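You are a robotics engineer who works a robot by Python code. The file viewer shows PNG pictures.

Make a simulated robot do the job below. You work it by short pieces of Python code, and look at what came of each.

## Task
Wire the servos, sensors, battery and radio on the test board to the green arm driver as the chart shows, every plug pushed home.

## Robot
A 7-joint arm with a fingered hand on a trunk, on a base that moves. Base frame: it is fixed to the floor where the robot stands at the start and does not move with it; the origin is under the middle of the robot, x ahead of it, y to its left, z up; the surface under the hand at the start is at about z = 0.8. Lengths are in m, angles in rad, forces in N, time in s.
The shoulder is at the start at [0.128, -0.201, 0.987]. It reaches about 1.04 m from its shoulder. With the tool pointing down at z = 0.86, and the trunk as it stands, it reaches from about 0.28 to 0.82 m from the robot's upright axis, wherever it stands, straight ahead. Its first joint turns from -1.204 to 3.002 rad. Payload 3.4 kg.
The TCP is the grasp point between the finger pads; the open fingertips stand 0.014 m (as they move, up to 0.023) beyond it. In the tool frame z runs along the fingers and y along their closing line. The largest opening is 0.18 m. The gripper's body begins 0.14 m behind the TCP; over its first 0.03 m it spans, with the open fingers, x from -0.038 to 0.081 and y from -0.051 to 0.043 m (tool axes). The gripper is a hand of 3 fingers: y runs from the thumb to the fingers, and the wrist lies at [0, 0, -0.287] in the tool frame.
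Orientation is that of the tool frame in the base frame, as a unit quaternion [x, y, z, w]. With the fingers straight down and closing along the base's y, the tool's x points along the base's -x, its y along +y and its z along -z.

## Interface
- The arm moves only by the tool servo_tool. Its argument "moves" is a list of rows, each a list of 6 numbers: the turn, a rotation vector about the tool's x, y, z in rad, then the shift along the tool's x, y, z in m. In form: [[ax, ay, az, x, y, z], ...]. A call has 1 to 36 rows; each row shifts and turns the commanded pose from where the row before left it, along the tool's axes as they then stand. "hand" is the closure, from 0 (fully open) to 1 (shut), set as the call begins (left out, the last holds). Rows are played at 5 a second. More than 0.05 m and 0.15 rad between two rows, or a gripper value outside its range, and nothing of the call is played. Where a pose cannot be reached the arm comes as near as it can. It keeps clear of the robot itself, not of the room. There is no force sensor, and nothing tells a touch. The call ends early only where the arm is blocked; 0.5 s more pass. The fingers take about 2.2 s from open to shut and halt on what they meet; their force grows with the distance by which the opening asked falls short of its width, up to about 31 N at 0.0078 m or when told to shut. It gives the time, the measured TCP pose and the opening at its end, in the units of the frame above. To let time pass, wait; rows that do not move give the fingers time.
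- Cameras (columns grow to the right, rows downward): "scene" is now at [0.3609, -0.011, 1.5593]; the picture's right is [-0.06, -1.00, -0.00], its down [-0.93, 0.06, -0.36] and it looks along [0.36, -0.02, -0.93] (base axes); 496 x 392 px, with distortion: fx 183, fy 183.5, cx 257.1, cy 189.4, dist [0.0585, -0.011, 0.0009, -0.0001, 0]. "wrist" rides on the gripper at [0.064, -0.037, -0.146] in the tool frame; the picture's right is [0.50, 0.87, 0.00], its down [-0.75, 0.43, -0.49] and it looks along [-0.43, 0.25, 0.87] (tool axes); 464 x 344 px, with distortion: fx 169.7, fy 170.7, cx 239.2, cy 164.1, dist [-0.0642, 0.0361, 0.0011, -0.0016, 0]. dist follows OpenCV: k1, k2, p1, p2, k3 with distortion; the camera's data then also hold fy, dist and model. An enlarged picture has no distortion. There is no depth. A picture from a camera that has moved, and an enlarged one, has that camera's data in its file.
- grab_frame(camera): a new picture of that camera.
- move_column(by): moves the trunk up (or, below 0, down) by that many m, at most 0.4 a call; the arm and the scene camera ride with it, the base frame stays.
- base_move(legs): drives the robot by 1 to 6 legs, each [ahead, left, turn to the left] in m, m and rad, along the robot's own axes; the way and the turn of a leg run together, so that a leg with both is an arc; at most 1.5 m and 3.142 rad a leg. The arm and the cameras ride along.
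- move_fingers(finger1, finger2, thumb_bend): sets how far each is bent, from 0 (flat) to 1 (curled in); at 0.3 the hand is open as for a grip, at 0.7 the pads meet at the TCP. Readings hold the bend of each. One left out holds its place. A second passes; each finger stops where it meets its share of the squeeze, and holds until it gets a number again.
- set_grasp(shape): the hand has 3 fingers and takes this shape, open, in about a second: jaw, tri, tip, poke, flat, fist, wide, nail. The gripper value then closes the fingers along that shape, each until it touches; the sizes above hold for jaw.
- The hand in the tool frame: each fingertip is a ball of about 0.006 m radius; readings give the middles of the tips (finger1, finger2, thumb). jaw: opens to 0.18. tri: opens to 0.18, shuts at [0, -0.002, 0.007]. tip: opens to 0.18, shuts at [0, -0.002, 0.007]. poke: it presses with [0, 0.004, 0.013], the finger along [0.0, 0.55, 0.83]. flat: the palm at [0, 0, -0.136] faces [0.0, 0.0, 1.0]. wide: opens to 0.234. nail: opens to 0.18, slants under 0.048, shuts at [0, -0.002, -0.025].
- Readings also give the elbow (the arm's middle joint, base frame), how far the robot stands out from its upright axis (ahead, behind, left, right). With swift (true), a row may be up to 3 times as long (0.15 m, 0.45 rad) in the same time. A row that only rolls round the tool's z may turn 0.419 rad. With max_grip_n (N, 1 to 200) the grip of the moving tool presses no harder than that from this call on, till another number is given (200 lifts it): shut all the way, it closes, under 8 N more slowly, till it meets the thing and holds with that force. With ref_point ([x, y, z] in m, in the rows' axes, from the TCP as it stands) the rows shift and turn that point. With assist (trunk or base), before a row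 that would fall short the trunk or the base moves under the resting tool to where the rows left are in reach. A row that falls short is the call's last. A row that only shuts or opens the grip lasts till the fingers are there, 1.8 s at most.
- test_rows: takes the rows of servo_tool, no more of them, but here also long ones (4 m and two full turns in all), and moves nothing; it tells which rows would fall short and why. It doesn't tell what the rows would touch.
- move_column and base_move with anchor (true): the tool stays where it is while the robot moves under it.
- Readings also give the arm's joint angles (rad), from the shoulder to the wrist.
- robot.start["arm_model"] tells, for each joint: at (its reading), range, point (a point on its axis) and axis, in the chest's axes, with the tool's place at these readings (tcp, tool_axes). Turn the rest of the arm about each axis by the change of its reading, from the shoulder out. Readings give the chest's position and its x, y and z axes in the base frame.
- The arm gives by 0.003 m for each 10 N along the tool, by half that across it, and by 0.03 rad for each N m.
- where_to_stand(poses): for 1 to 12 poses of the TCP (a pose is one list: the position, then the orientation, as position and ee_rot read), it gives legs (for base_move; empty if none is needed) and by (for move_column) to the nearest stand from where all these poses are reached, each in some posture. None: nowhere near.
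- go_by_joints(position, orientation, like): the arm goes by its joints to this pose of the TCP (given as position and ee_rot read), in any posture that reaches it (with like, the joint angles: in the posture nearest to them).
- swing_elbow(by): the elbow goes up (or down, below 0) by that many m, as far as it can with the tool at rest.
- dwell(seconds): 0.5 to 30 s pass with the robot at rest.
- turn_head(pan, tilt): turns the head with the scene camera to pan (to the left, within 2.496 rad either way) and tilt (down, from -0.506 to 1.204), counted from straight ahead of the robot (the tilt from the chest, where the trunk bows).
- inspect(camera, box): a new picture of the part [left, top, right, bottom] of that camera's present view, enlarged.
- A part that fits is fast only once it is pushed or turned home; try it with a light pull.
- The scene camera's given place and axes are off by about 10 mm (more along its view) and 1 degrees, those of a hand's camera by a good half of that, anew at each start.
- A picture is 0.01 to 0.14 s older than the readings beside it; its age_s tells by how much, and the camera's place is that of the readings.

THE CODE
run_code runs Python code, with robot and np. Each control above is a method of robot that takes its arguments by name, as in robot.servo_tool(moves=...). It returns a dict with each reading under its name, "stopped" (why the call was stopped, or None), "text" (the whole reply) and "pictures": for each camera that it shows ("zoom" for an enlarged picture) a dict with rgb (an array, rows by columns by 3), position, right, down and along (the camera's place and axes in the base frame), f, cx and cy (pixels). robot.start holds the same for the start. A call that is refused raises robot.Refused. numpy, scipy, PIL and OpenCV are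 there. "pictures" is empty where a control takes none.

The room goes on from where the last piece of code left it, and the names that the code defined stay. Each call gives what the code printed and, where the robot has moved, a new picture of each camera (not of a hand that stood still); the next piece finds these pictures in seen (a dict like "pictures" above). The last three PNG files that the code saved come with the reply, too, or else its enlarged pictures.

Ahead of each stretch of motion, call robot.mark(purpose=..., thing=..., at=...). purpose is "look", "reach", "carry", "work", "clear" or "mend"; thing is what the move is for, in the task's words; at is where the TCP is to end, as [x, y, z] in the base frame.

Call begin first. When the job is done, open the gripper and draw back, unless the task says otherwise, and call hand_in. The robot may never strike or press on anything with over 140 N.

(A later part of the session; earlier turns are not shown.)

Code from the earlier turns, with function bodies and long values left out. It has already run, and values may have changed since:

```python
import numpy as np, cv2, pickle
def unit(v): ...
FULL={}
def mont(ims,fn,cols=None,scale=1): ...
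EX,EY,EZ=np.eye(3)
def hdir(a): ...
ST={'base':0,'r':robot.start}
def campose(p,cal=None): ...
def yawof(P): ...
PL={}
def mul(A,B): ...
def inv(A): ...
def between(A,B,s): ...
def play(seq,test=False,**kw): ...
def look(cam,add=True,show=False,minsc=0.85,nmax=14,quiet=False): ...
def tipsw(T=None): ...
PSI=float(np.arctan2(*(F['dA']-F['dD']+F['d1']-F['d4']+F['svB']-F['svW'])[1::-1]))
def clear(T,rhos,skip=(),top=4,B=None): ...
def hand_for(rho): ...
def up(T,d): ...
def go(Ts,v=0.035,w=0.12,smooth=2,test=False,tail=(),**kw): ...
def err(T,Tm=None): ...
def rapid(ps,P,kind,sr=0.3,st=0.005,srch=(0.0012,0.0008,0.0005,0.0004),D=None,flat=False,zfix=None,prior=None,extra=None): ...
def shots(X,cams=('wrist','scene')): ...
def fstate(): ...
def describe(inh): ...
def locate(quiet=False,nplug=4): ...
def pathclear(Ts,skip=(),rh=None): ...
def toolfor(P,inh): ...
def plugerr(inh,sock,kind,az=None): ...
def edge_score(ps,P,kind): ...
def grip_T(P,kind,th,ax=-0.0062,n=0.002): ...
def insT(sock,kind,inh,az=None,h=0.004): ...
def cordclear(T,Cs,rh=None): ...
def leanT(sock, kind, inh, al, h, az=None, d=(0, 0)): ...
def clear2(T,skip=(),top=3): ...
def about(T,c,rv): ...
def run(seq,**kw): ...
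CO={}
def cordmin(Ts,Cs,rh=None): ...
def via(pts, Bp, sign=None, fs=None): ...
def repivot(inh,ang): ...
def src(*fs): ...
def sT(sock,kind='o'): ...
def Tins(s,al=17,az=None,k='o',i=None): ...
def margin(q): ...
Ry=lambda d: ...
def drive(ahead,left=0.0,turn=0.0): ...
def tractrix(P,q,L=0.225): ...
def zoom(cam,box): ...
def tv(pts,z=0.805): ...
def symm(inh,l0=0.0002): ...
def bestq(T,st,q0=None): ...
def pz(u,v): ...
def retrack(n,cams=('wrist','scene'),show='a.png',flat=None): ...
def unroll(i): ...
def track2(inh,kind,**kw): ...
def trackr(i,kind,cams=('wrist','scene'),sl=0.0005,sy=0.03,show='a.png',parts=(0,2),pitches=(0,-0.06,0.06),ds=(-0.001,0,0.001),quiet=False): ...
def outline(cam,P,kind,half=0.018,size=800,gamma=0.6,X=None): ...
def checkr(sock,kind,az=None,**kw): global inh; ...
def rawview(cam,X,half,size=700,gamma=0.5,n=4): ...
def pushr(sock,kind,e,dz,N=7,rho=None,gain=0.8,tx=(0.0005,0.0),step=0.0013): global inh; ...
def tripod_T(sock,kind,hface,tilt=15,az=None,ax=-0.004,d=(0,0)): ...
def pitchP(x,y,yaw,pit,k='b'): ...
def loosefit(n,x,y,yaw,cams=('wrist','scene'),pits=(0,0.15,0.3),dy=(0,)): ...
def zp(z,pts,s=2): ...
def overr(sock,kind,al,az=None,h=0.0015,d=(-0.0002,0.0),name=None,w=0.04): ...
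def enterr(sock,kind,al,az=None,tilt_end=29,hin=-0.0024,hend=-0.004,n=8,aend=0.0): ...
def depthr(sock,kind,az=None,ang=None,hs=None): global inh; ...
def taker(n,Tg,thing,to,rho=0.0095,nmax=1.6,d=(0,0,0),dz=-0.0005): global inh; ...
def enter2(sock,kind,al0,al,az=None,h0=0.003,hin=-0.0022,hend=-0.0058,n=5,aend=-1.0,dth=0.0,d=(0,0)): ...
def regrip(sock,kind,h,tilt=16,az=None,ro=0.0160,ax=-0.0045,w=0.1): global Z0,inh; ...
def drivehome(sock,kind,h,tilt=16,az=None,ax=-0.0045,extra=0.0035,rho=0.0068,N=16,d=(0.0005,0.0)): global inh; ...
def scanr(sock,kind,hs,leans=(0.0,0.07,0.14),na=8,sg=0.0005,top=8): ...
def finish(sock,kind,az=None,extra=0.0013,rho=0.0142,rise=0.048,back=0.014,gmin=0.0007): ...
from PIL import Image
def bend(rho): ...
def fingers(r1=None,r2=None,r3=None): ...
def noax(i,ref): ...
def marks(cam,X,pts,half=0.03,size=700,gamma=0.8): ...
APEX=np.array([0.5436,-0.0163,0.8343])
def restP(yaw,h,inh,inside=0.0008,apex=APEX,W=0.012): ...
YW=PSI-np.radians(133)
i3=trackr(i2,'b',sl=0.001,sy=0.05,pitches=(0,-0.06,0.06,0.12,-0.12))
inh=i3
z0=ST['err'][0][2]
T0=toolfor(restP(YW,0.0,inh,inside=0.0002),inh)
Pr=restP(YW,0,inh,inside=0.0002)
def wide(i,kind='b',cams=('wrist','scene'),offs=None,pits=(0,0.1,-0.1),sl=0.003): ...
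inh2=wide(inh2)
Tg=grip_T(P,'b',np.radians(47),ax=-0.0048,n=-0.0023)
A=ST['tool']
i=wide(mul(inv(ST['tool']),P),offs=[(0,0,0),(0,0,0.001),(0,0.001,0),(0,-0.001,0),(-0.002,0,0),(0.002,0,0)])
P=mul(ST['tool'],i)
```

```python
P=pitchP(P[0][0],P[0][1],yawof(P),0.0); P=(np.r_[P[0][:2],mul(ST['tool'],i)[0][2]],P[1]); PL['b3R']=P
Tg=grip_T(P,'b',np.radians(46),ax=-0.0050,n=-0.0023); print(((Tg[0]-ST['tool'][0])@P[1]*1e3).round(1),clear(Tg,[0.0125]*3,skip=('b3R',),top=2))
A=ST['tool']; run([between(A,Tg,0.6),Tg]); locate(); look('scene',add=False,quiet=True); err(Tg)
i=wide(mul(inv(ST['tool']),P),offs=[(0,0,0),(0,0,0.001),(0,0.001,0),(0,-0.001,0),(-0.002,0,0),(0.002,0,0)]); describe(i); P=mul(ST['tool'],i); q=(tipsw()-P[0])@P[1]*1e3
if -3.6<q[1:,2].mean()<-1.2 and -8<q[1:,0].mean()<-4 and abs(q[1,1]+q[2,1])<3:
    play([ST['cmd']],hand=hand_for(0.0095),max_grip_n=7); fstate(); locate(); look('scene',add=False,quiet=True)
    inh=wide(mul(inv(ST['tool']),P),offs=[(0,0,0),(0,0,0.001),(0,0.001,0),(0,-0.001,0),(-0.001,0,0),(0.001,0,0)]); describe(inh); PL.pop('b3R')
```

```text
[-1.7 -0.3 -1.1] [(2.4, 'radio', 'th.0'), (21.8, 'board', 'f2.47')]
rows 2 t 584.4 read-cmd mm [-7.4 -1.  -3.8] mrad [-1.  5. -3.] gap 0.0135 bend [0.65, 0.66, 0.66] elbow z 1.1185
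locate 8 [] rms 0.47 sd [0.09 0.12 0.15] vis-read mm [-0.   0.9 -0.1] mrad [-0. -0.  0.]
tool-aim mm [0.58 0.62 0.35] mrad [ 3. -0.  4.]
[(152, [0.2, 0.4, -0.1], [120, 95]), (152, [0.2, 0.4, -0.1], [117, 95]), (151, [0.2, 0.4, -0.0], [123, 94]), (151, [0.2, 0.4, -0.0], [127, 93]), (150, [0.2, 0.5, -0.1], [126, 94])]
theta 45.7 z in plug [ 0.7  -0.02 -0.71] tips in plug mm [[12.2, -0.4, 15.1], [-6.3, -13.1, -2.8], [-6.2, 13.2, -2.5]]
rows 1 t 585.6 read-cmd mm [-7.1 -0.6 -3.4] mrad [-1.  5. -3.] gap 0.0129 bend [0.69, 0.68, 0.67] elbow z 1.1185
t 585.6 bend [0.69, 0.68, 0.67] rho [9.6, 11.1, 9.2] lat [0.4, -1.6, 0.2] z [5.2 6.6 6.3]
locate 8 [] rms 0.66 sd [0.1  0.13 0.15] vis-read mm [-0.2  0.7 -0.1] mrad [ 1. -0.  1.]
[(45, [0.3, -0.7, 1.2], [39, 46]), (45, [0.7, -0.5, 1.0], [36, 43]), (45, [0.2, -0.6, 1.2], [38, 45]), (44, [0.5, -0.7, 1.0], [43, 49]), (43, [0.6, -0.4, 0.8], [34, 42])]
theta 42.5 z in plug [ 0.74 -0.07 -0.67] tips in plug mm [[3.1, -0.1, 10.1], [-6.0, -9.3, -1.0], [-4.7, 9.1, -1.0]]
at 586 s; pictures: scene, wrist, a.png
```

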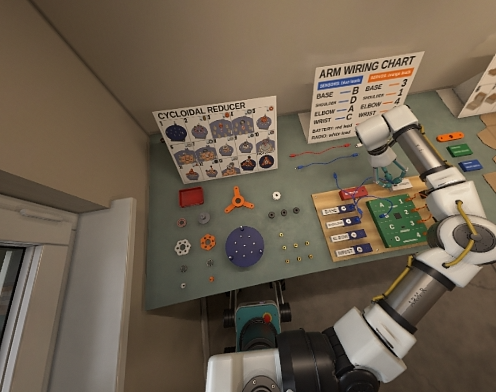

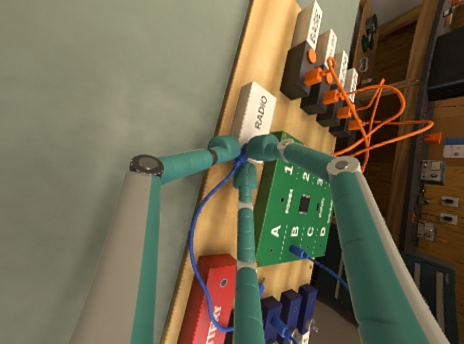

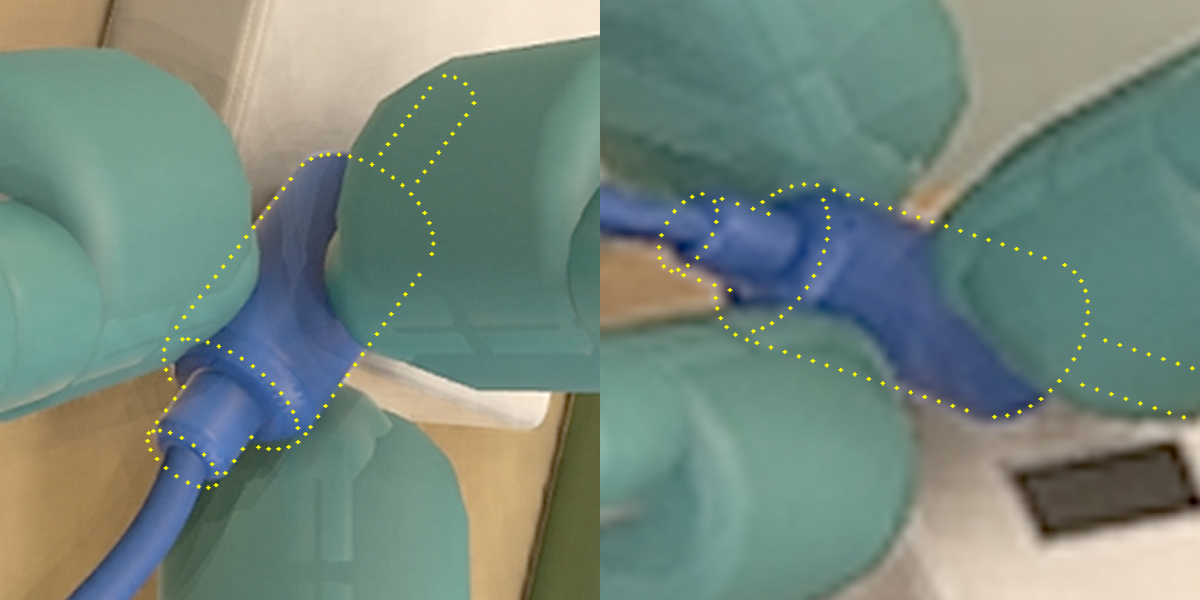

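```python
def plugT(p,yaw,pit=0.0,i=None):
    a=hdir(yaw)*np.cos(pit)-EZ*np.sin(pit); l=hdir(yaw+np.pi/2); return toolfor((np.array(p,float),np.stack([a,l,np.cross(a,l)],1)),i or inh)
A=ST['tool']; d=np.radians
Ts=[up(A,0.03),plugT([0.575,0.01,0.96],d(-108),d(10)),plugT([0.60,0.01,1.04],d(-95),d(18)),plugT([0.645,-0.025,1.075],d(-88),d(22))]
print(pathclear(Ts[1:]),go(Ts,test=True))
```

```text
(((5.8, 'radio', 'th.0'), 0), 30) would fall short: row 9, 10 (row 9: joint 2, 6 at its end (1 is at the shoulder); short by 0.024 m and 0.052 rad; no clear posture reaches the last pose from here; it does with the base 0.1 m ahead and 0.0 to the left; it does with the tool turned by [-0.07, -0.227, 0.105] rad about the base axes; with assist the robot looks for a place from which the rows are in reach)
at 586 s; pictures: scene, wrist
```

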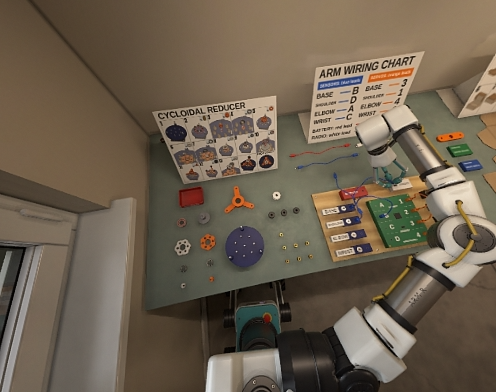

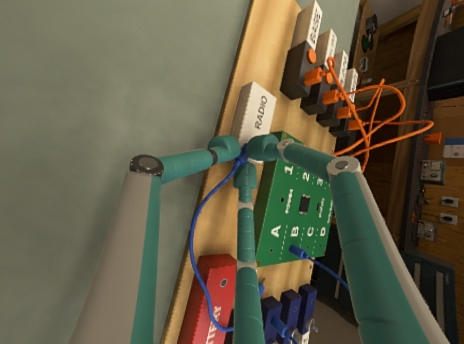

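```python
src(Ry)
def lean(T,deg,c=None):
    c=mul(T,inh)[0] if c is None else c; return about(T,c,np.array([0,-np.radians(deg),0]))
for yw,pt,ln in [(-88,22,15),(-80,15,15),(-70,15,10),(-88,30,22)]:
    Ts=[up(A,0.03),lean(plugT([0.575,0.01,0.96],d(-108),d(8)),ln*0.6),lean(plugT([0.60,0.01,1.04],d(yw-8),d(pt*0.8)),ln),lean(plugT([0.645,-0.025,1.075],d(yw),d(pt)),ln)]
    print(yw,pt,ln,Ts[-1][1][:,2].round(2),go(Ts,test=True)[:120])
```

```text
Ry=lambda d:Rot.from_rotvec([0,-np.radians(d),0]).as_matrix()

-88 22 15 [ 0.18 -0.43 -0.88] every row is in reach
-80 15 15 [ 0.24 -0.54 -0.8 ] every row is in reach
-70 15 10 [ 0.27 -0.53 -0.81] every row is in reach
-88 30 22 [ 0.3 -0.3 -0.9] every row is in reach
at 586 s; pictures: scene, wrist
```

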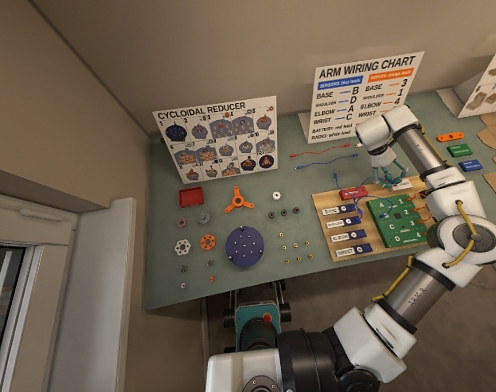

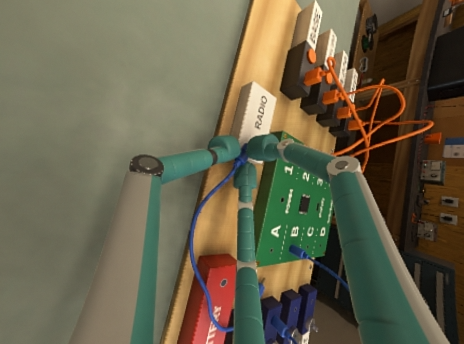

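```python
yw,pt,ln=-84,15,16
Ts=[up(A,0.03),lean(plugT([0.575,0.01,0.96],d(-108),d(8)),ln*0.6),lean(plugT([0.60,0.01,1.04],d(yw-8),d(pt*0.8)),ln),lean(plugT([0.645,-0.025,1.075],d(yw),d(pt)),ln)]
robot.mark(purpose='mend',thing='lift the dropped blue ELBOW lead out from the sensors',at=[float(x) for x in Ts[-1][0]])
print(go(Ts,test=True)); go(Ts,v=0.022,w=0.1); fstate(); locate(); look('scene',add=False,quiet=True)
r1=robot.inspect(camera='scene',box=[315,105,445,235]); Image.fromarray(r1['pictures']['zoom']['rgb']).resize((900,900),Image.LANCZOS).save('b.png')
i1=trackr(inh,'b',cams=('wrist',),sl=0.001,sy=0.05); describe(i1)
```

```text
every row is in reach
rows 15 t 589.2 read-cmd mm [-6.5  0.9 -3.6] mrad [-10.   1.  -6.] gap 0.0125 bend [0.69, 0.68, 0.67] elbow z 1.1972
t 589.2 bend [0.69, 0.68, 0.67] rho [8.9, 11.6, 10.5] lat [-0.5, -0.1, 0.1] z [5.5 7.5 6.9]
locate 7 [] rms 0.28 sd [0.44 0.52 0.55] vis-read mm [ 0.5 -1.2 -1.2] mrad [3. 3. 0.]
fits [(32, [-0.0, -1.1, -1.9]), (32, [-0.0, -1.1, -2.0]), (31, [0.0, -1.1, -1.9]), (30, [0.0, -1.1, -1.9]), (30, [0.0, -1.1, -1.8])] [44]
theta 45.8 z in plug [ 0.7  -0.08 -0.71] tips in plug mm [[2.1, 1.8, 12.1], [-8.1, -7.7, 0.4], [-5.9, 11.4, 1.2]]
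at 592 s; pictures: scene, wrist, b.png, a.png
```

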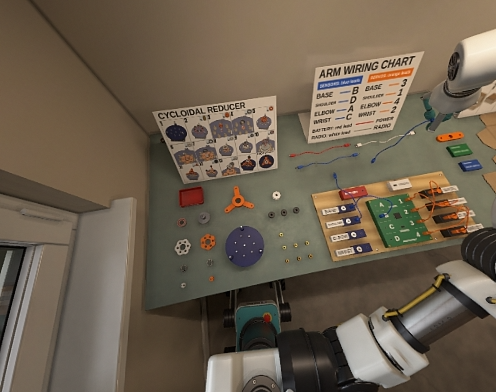

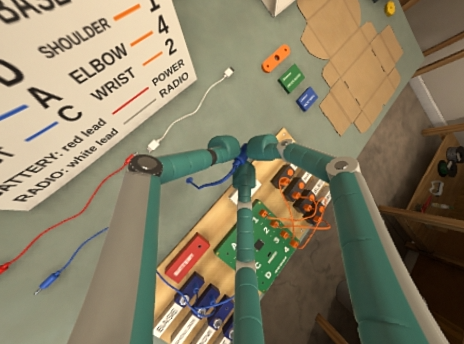

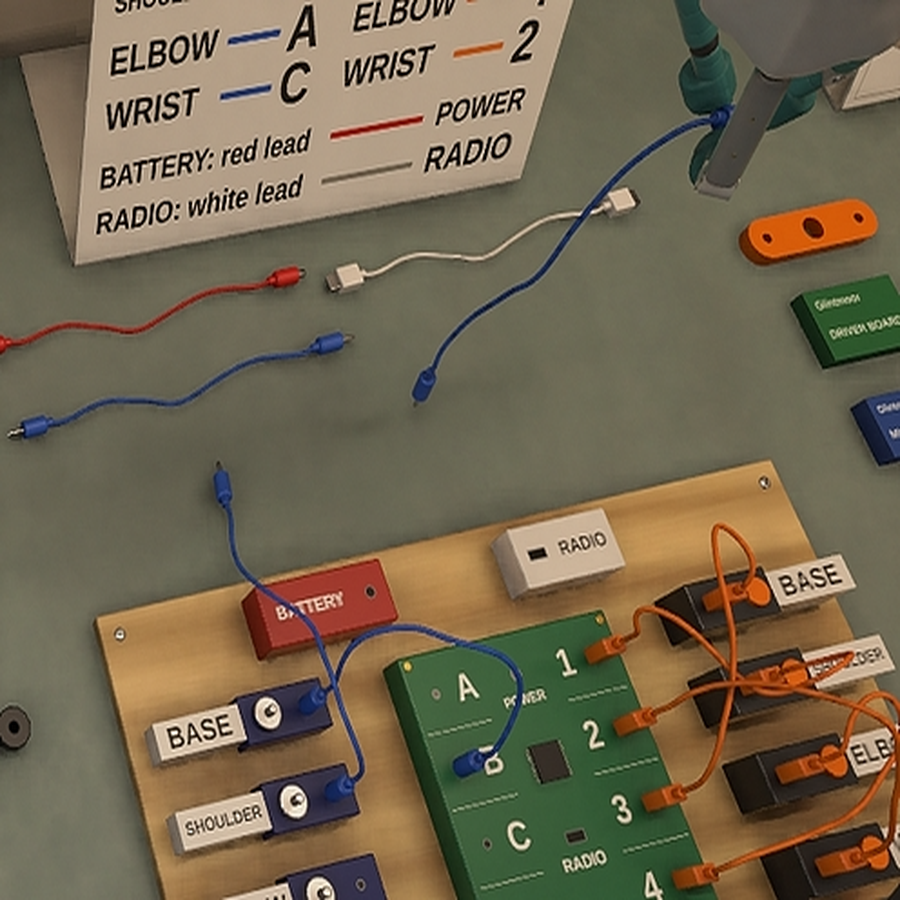

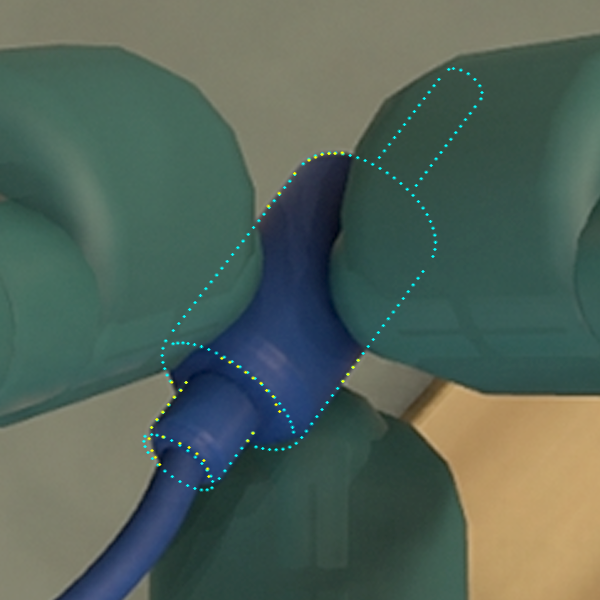

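```python
def ray(p,uv):
    R,t=campose(p); K=np.array([[p['f'],0,p['cx']],[0,p.get('fy',p['f']),p['cy']],[0,0,1.]]); q=cv2.undistortPoints(np.array([[uv]],float),K,np.array(p.get('dist',[0]*5),float))[0,0]; return t,unit(R@np.r_[q,1])
def tri(obs):
    A_=np.zeros((3,3)); b_=np.zeros(3)
    for p,uv in obs: t,v=ray(p,uv); M=np.eye(3)-np.outer(v,v); A_+=M; b_+=M@t
    return np.linalg.solve(A_,b_)
r2=robot.inspect(camera='wrist',box=[170,150,250,210]); Image.fromarray(r2['pictures']['zoom']['rgb']).resize((800,600),Image.LANCZOS).save('a.png')
print(tri([(FULL['scene'],(315+425/900*130,105+385/900*130)),(FULL['wrist'],(191,185))]), mul(ST['tool'],inh)[0])
```

```text
[0.6302 0.0314 0.866 ] [ 0.6464 -0.0255  1.0738]
at 592 s; pictures: a.png
```

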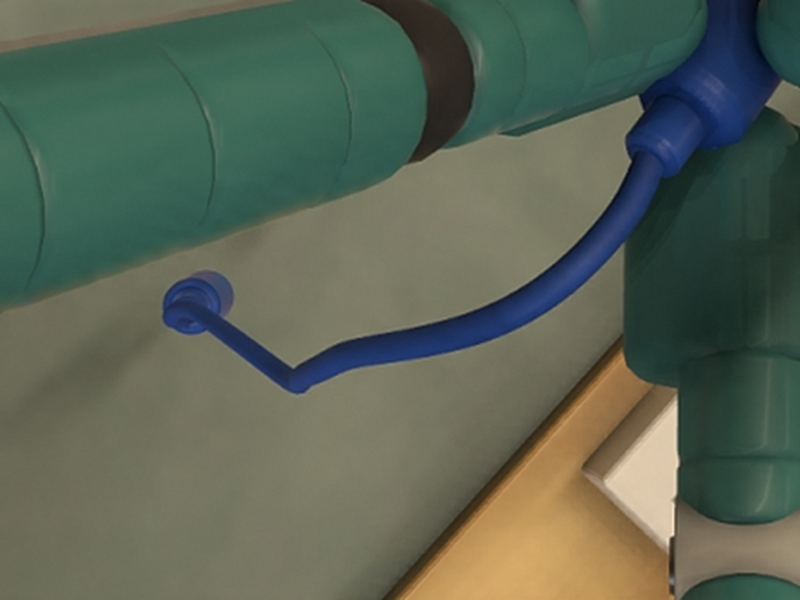

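```python
inh=symm(noax(i1,inh)) if False else inh
describe(inh); AZ=PSI+d(88); AL=d(5); Bp=leanT('dA','b',inh,AL,0.006,AZ); A=ST['tool']
pts=[[0.655,-0.014,1.030],[0.58,0.0,1.0],[0.505,0.038,0.955],[0.462,0.062,0.90]]
Ts=via(pts,Bp,fs=[0.03,0.3,0.7,0.98]); Cs=[CO[k] for k in CO if k!='b3']
print(pathclear(Ts),cordmin(Ts,Cs),go(Ts,test=True)); print(Bp[1][:,2],clear2(leanT('dA','b',inh,0,-0.0075,AZ)),cordclear(leanT('dA','b',inh,d(2),-0.0075,AZ),Cs))
```

```text
theta 42.5 z in plug [ 0.74 -0.07 -0.67] tips in plug mm [[2.9, 0.8, 9.4], [-6.4, -9.0, -2.8], [-4.7, 10.2, -2.0]]
swing, roll [73. -3.]
(((14.3, 'cab_dB', 'f2.49'), 35), 36) (2.7, 'f2.15', 29) every row is in reach
[-0.114   0.5982 -0.7932] [(2.9, 'driver', 'f1.47'), (10.7, 'cab_dB', 'f2.50'), (14.1, 'cab_d1', 'f1.35')] (np.float64(7.5), 'f2.17', np.float64(122.0))
at 592 s; pictures: scene, wrist
```

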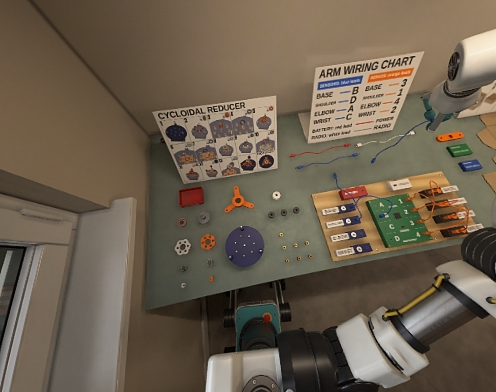

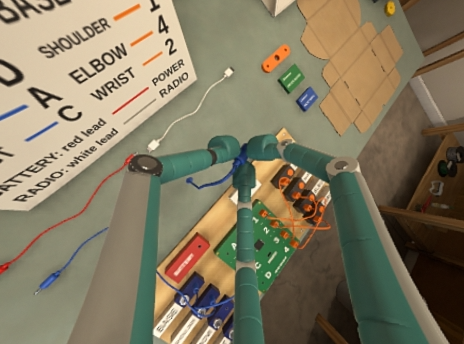

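```python
pts=[[0.655,-0.014,1.030],[0.58,0.0,1.0],[0.515,0.035,0.95],[0.472,0.06,0.885]]
Ts=via(pts,Bp,fs=[0.03,0.3,0.7,0.98]); pc,cm,t_=pathclear(Ts),cordmin(Ts,Cs),go(Ts,test=True); print(pc,cm,t_)
if cm[0]>5 and t_.startswith('every'):
    robot.mark(purpose='carry',thing='blue ELBOW lead to jack A',at=[float(x) for x in Bp[0]])
    go(Ts,v=0.022,w=0.1); fstate(); e=checkr('dA','b',AZ,pitches=(0,-0.06,0.06))
    r1=robot.inspect(camera='scene',box=[325,140,425,240]); Image.fromarray(r1['pictures']['zoom']['rgb']).resize((900,900),Image.LANCZOS).save('b.png')
```

```text
swing, roll [73. -3.]
(((14.3, 'cab_dB', 'f2.49'), 34), 35) (2.7, 'f2.15', 29) every row is in reach
at 592 s; pictures: scene, wrist
```

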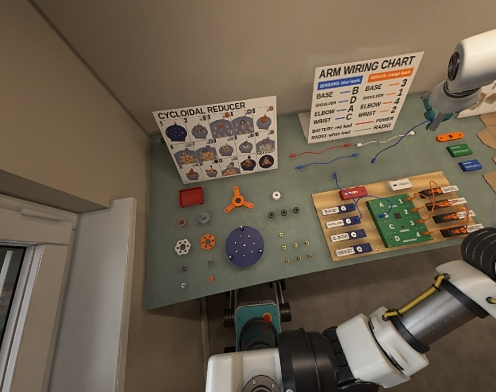

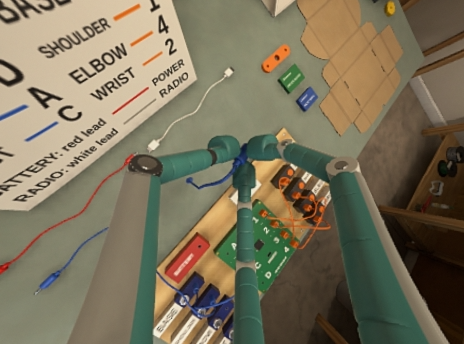

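```python
for a_ in (88,94,100):
    B_=leanT('dA','b',inh,AL,0.006,PSI+d(a_)); E_=leanT('dA','b',inh,d(1),-0.007,PSI+d(a_)); print(a_,cordclear(B_,Cs),cordclear(E_,Cs),clear2(E_))
AZ=PSI+d(94); Bp=leanT('dA','b',inh,AL,0.006,AZ)
Ts=via(pts,Bp,fs=[0.03,0.3,0.7,0.98]); pc,cm,t_=pathclear(Ts),cordmin(Ts,Cs),go(Ts,test=True); print(pc,cm,t_)
if cm[0]>3 and t_.startswith('every'):
    robot.mark(purpose='carry',thing='blue ELBOW lead to jack A',at=[float(x) for x in Bp[0]])
    go(Ts,v=0.022,w=0.1); fstate(); e=checkr('dA','b',AZ,pitches=(0,-0.06,0.06))
    r1=robot.inspect(camera='scene',box=[325,140,425,240]); Image.fromarray(r1['pictures']['zoom']['rgb']).resize((900,900),Image.LANCZOS).save('b.png')
```

```text
88 (np.float64(2.7), 'f2.15', np.float64(120.75)) (np.float64(8.5), 'f1.37', np.float64(4.75)) [(3.8, 'driver', 'f1.47'), (10.7, 'cab_dB', 'f2.50'), (15.1, 'driver', 'th.0')]
94 (np.float64(5.5), 'f2.15', np.float64(120.75)) (np.float64(8.3), 'f1.37', np.float64(5.0)) [(3.8, 'driver', 'f1.47'), (11.1, 'cab_dB', 'f2.50'), (15.1, 'driver', 'th.0')]
100 (np.float64(7.1), 'f2.50', np.float64(122.75)) (np.float64(12.4), 'f2.50', np.float64(124.75)) [(3.8, 'driver', 'f1.47'), (12.0, 'cab_dB', 'f2.50'), (15.1, 'driver', 'th.0')]
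swing, roll [ 74. -11.]
(((14.2, 'cab_dB', 'f2.49'), 34), 35) (5.5, 'f2.15', 29) every row is in reach
rows 19 t 596.7 read-cmd mm [-5.9  1.  -2.1] mrad [ 0.  5. -6.] gap 0.0127 bend [0.7, 0.68, 0.67] elbow z 1.057
t 596.7 bend [0.7, 0.68, 0.67] rho [8.5, 11.2, 10.5] lat [0.2, -1.6, -0.1] z [4.4 7.3 5.5]
locate 5 ['batT', 'snlB'] rms 0.57 sd [0.11 0.14 0.16] vis-read mm [-0.6  1.1 -1.8] mrad [-0.  0.  1.]
fits [(48, [-1.2, 4.7, 0.3]), (47, [-1.3, 4.7, 0.2]), (47, [-1.1, 4.8, 0.3]), (46, [-0.4, 4.3, -0.0]), (42, [-0.8, 3.0, 0.1])] [36, 51]
pinch 19.7 theta 35.1 z in plug [ 0.82 -0.06 -0.57] tips in plug mm [[0.6, 0.8, 11.7], [-5.0, -9.2, -0.4], [-5.6, 10.5, -0.3]]
rear off mm [-0.7   5.55] gap if upright 20.55
dA tip off mm [-1.23  7.19] tip h 7.0 face h 20.18 tilt/yaw deg [ 2.8  0.9 -1.1]
at 597 s; pictures: scene, wrist, a.png, b.png
```

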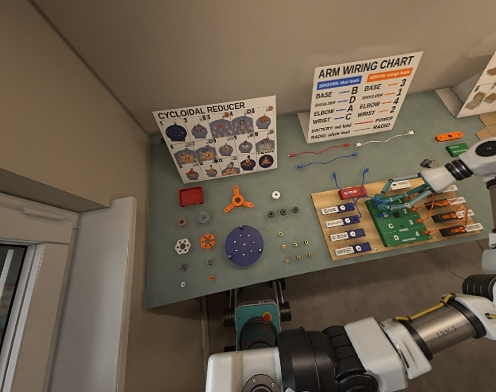

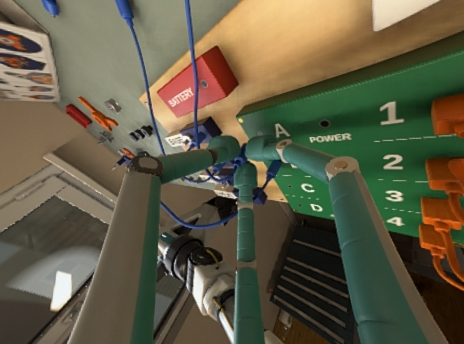

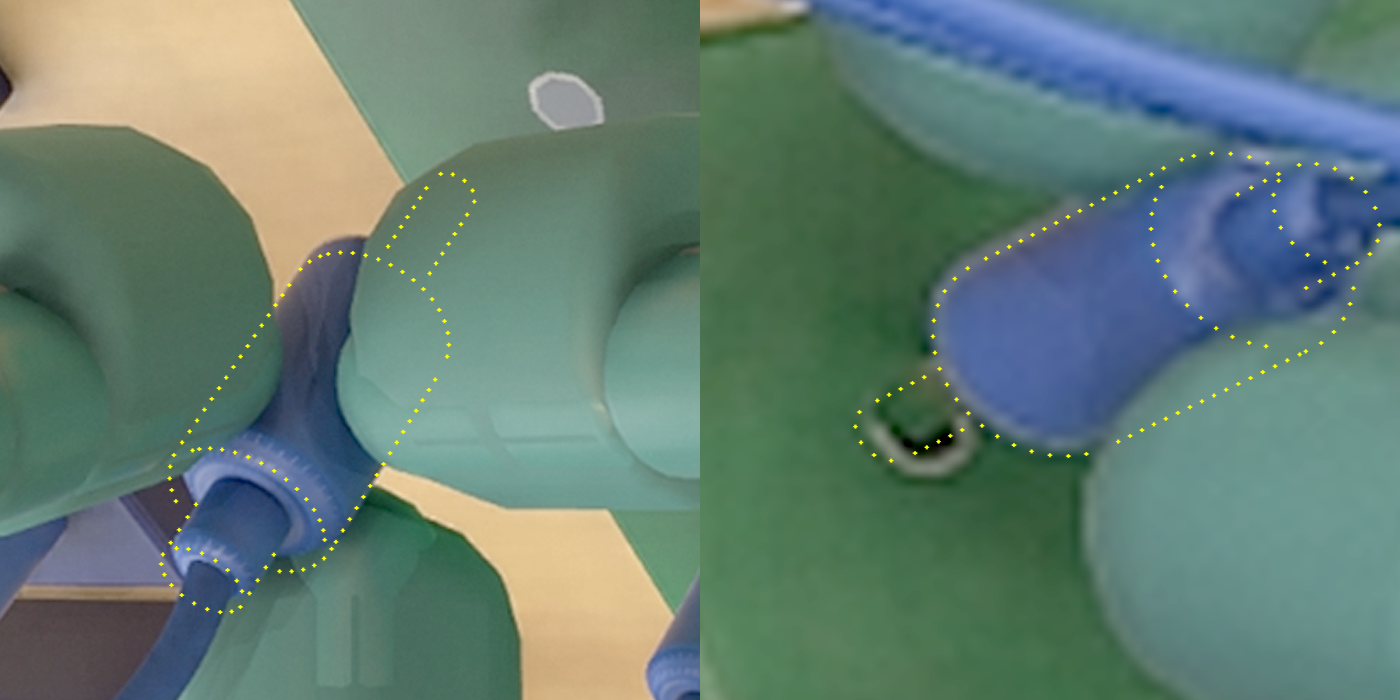

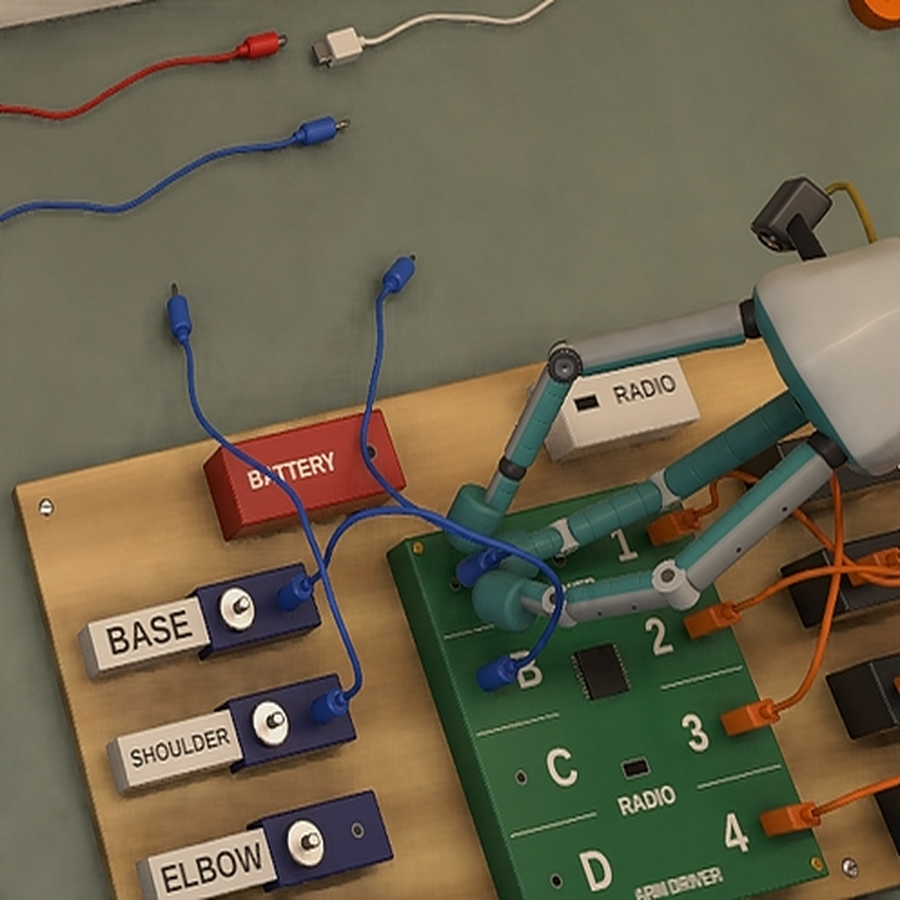

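```python
i1=wide(inh,offs=[(0,0,0),(0,0,-0.001),(0,0,-0.002),(0.001,0,-0.001),(0.002,0,-0.002),(0.001,0.001,-0.001),(0.001,-0.001,-0.001),(0.001,0,0.001)],pits=(0,0.1,0.2,-0.1)); describe(i1); e=plugerr(i1,'dA','b',AZ)
P=mul(ST['tool'],i1); mont([outline('wrist',P,'b',0.022,700,X=P[0]+P[1][:,0]*0.004),outline('scene',P,'b',0.022,700,X=P[0]+P[1][:,0]*0.004)],'a.png'); mont([rawview('wrist',P[0],0.02),rawview('scene',P[0],0.02)],'b.png')
```

```text
[(55, [0.9, 0.4, 0.8], [44, 46]), (55, [0.8, 0.5, 0.7], [44, 46]), (54, [0.8, 0.5, 0.8], [44, 45]), (53, [0.8, 0.5, 0.7], [43, 45]), (53, [0.8, 0.6, 0.8], [43, 45])]
theta 35.4 z in plug [ 0.82 -0.07 -0.57] tips in plug mm [[-0.2, 0.3, 10.9], [-6.1, -9.5, -1.2], [-6.4, 10.1, -1.1]]
dA tip off mm [-0.46  6.41] tip h 6.05 face h 19.24 tilt/yaw deg [ 2.6  0.2 -1.1]
at 597 s; pictures: a.png, b.png
```

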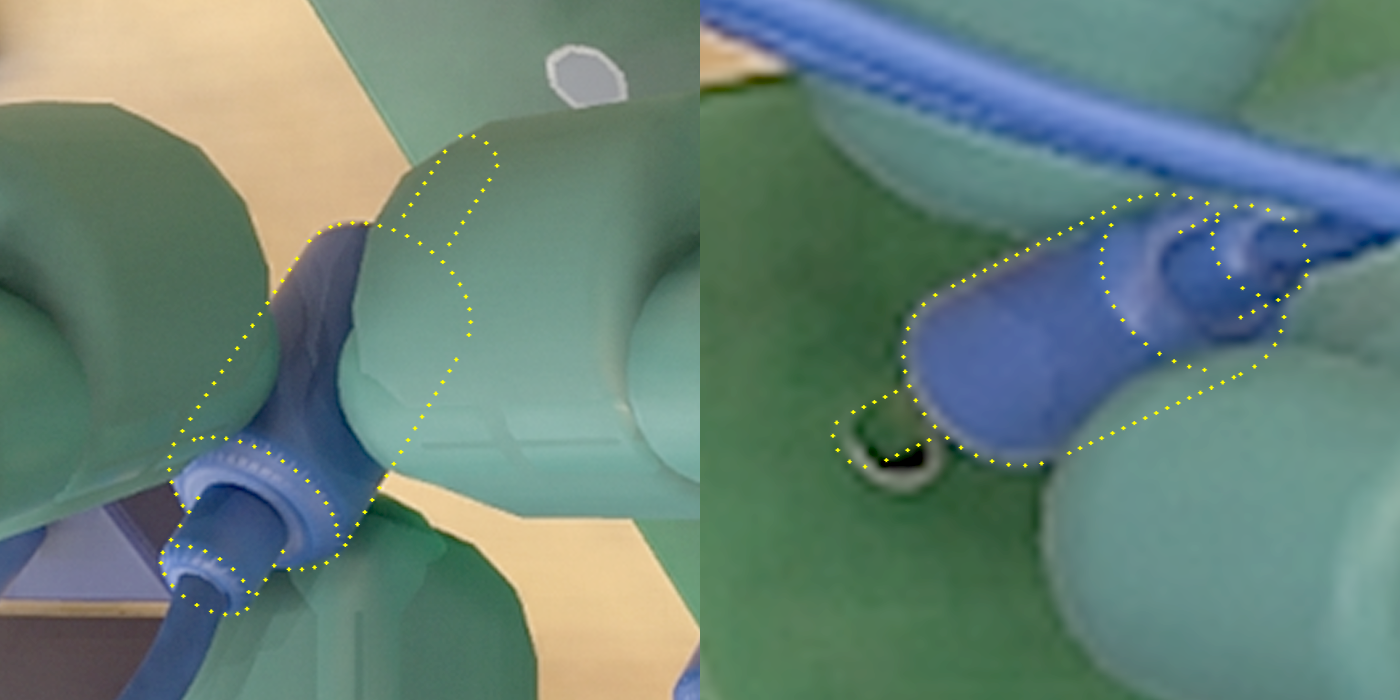

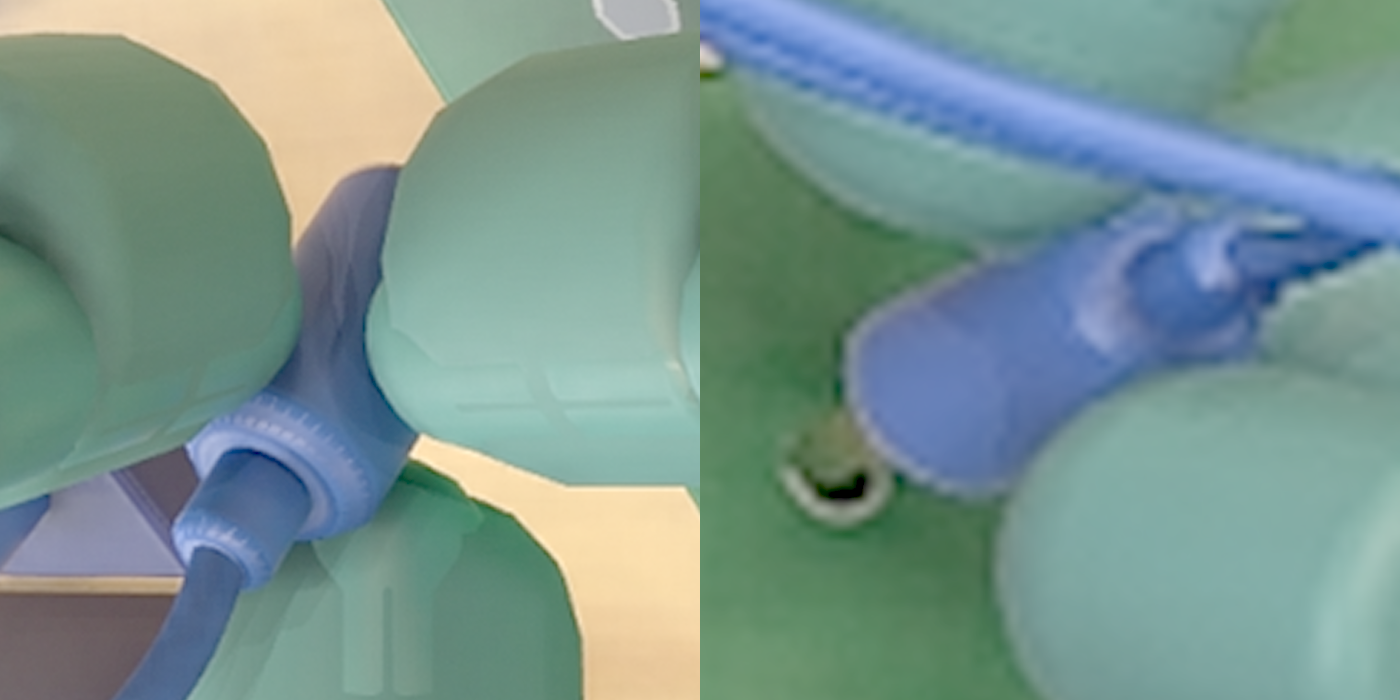

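```python
inh=i1; AL=d(1.0); T1=leanT('dA','b',inh,AL,0.0018,AZ); print(cordclear(T1,Cs),clear2(T1))
robot.mark(purpose='work',thing='push plug into jack A',at=[float(x) for x in insT('dA','b',inh,AZ,h=0)[0]])
go([up(T1,0.002),T1],v=0.004,w=0.04,smooth=1); fstate(); locate(); look('scene',add=False,quiet=True)
i1=wide(inh,offs=[(0,0,0),(0,0,-0.001),(0.001,0,-0.001),(0.001,0.001,0),(0,-0.001,0),(0,0,0.001)],pits=(0,0.06,-0.06)); describe(i1); e=plugerr(i1,'dA','b',AZ)
P=mul(ST['tool'],i1); mont([outline('wrist',P,'b',0.022,700,X=P[0]+P[1][:,0]*0.006),outline('scene',P,'b',0.022,700,X=P[0]+P[1][:,0]*0.006)],'a.png'); mont([rawview('wrist',P[0]+P[1][:,0]*0.006,0.022),rawview('scene',P[0]+P[1][:,0]*0.012,0.014)],'b.png')
```

```text
(np.float64(6.3), 'f2.16', np.float64(120.75)) [(13.3, 'cab_dB', 'f2.50'), (17.2, 'driver', 'f1.47'), (22.2, 'in_dB', 'f2.47')]
rows 4 t 597.8 read-cmd mm [-6.9  0.2 -2.7] mrad [-3.  4. -4.] gap 0.0121 bend [0.7, 0.68, 0.67] elbow z 1.0612
t 597.8 bend [0.7, 0.68, 0.67] rho [8.5, 11.2, 11.4] lat [0.2, -1.6, -0.5] z [4.4 7.3 7.4]
locate 5 ['batT', 'snlB'] rms 0.41 sd [0.11 0.15 0.16] vis-read mm [-0.2  1.3 -0.4] mrad [2. 1. 1.]
[(62, [-0.1, 0.1, 0.1], [48, 47]), (61, [-0.1, 0.1, 0.1], [49, 48]), (61, [-0.1, 0.1, 0.1], [48, 47]), (60, [-0.1, 0.1, 0.1], [47, 47]), (60, [-0.1, 0.1, 0.1], [48, 48])]
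theta 35.4 z in plug [ 0.82 -0.06 -0.58] tips in plug mm [[-0.1, 0.2, 10.9], [-5.8, -9.7, -1.2], [-5.4, 10.4, -2.9]]
dA tip off mm [-0.98 -0.69] tip h 2.74 face h 15.94 tilt/yaw deg [-1.2  0.9  0.2]
at 598 s; pictures: scene, wrist, a.png, b.png
```

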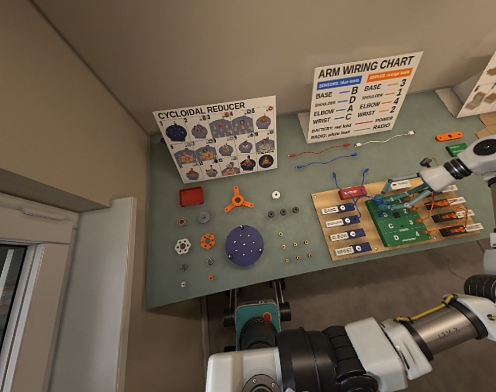

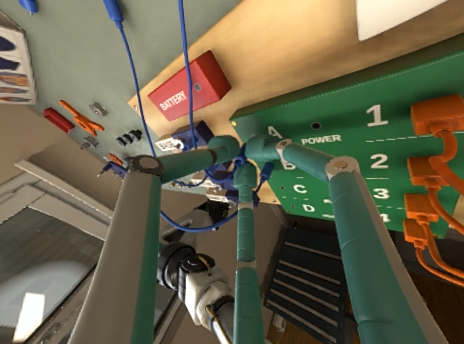

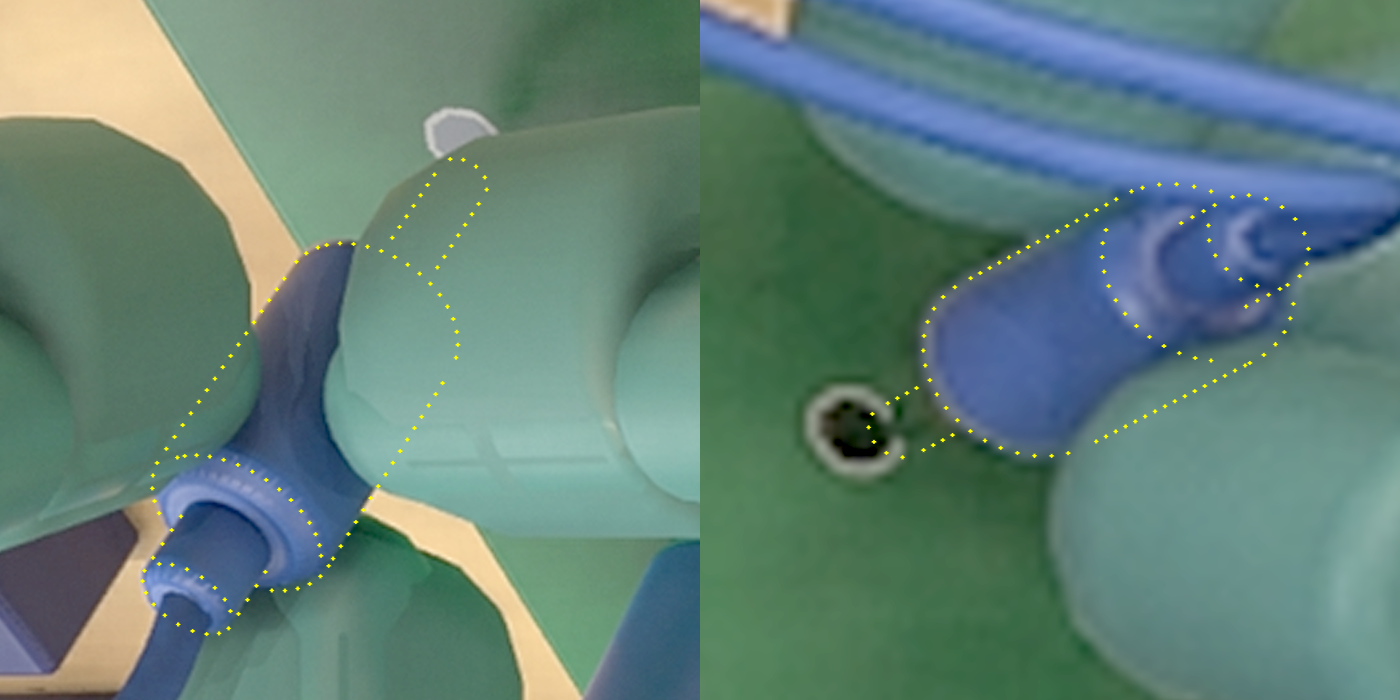

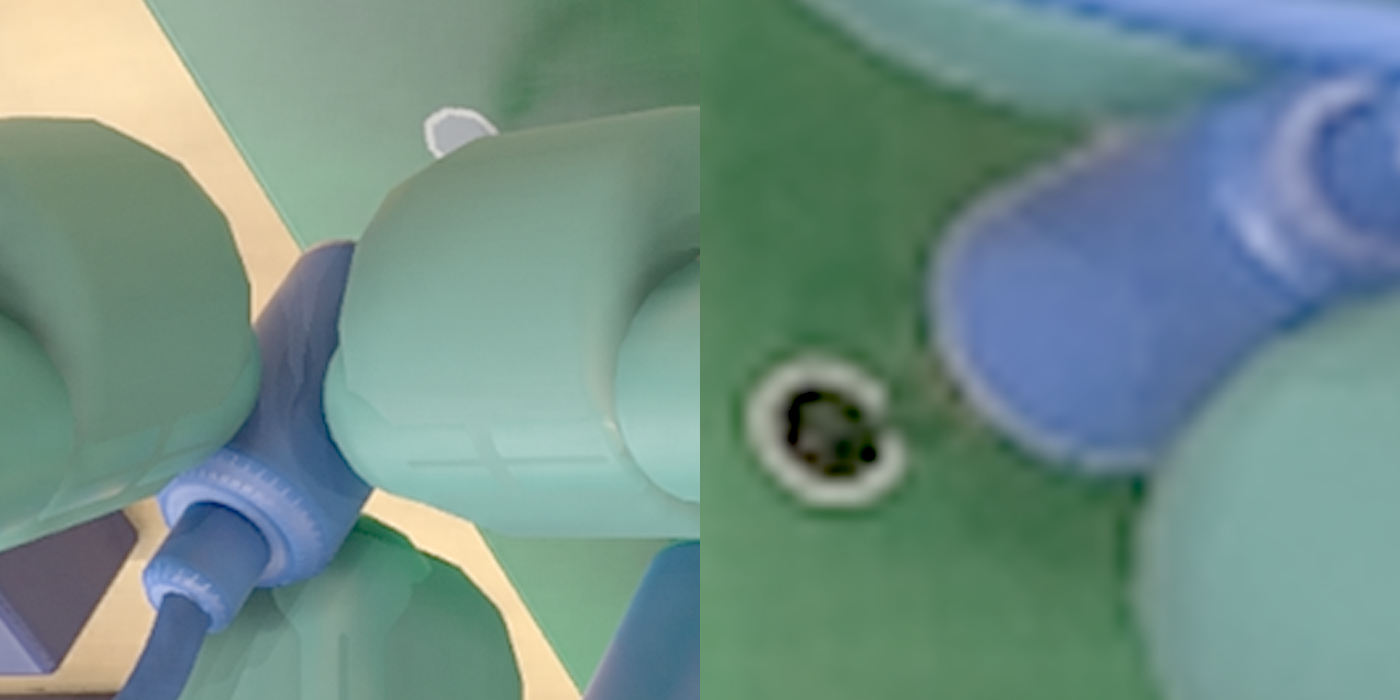

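```python
inh=i1; z0=ST['err'][0][2]; run([leanT('dA','b',inh,0,h,AZ) for h in (0.0022,0.001,0.0,-0.0012,-0.0025)]); fstate(); print('give',(ST['err'][0][2]-z0)*1e3); locate(); look('scene',add=False,quiet=True)
i1=wide(inh,offs=[(0,0,0),(0,0,-0.001),(-0.001,0,0),(-0.002,0,0),(0,0.001,0),(0,-0.001,0),(0,0,0.001)],pits=(0,0.06,-0.06)); describe(i1); e=plugerr(i1,'dA','b',AZ)
P=mul(ST['tool'],i1); mont([outline('wrist',P,'b',0.022,700,X=P[0]+P[1][:,0]*0.006),outline('scene',P,'b',0.022,700,X=P[0]+P[1][:,0]*0.006)],'a.png'); mont([rawview('wrist',P[0]+P[1][:,0]*0.006,0.022),rawview('scene',P[0]+P[1][:,0]*0.012,0.014)],'b.png')
```

```text
rows 5 t 599.8 read-cmd mm [-7.   1.7 -1.6] mrad [-3.  4. -1.] gap 0.012 bend [0.7, 0.68, 0.67] elbow z 1.0585
t 599.8 bend [0.7, 0.68, 0.67] rho [8.5, 11.4, 11.4] lat [0.2, -1.4, -0.5] z [4.4 7.1 7.4]
give 1.044525722352252
locate 4 ['batT', 'snlB'] rms 0.39 sd [0.13 0.12 0.24] vis-read mm [-0.3  0.  -2.3] mrad [ 2. -1.  1.]
[(66, [-0.1, -0.1, -0.2], [50, 46]), (65, [-0.1, -0.1, -0.1], [49, 48]), (65, [-0.1, -0.1, -0.1], [49, 48]), (65, [-0.1, -0.1, -0.1], [50, 45]), (64, [-0.1, -0.1, -0.1], [48, 47])]
theta 36.1 z in plug [ 0.81 -0.06 -0.59] tips in plug mm [[0.2, 0.3, 11.0], [-6.0, -9.7, -1.1], [-5.3, 10.5, -2.6]]
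dA tip off mm [-0.26  0.23] tip h -3.25 face h 9.95 tilt/yaw deg [-0.7  0.1  0.2]
at 600 s; pictures: scene, wrist, a.png, b.png
```

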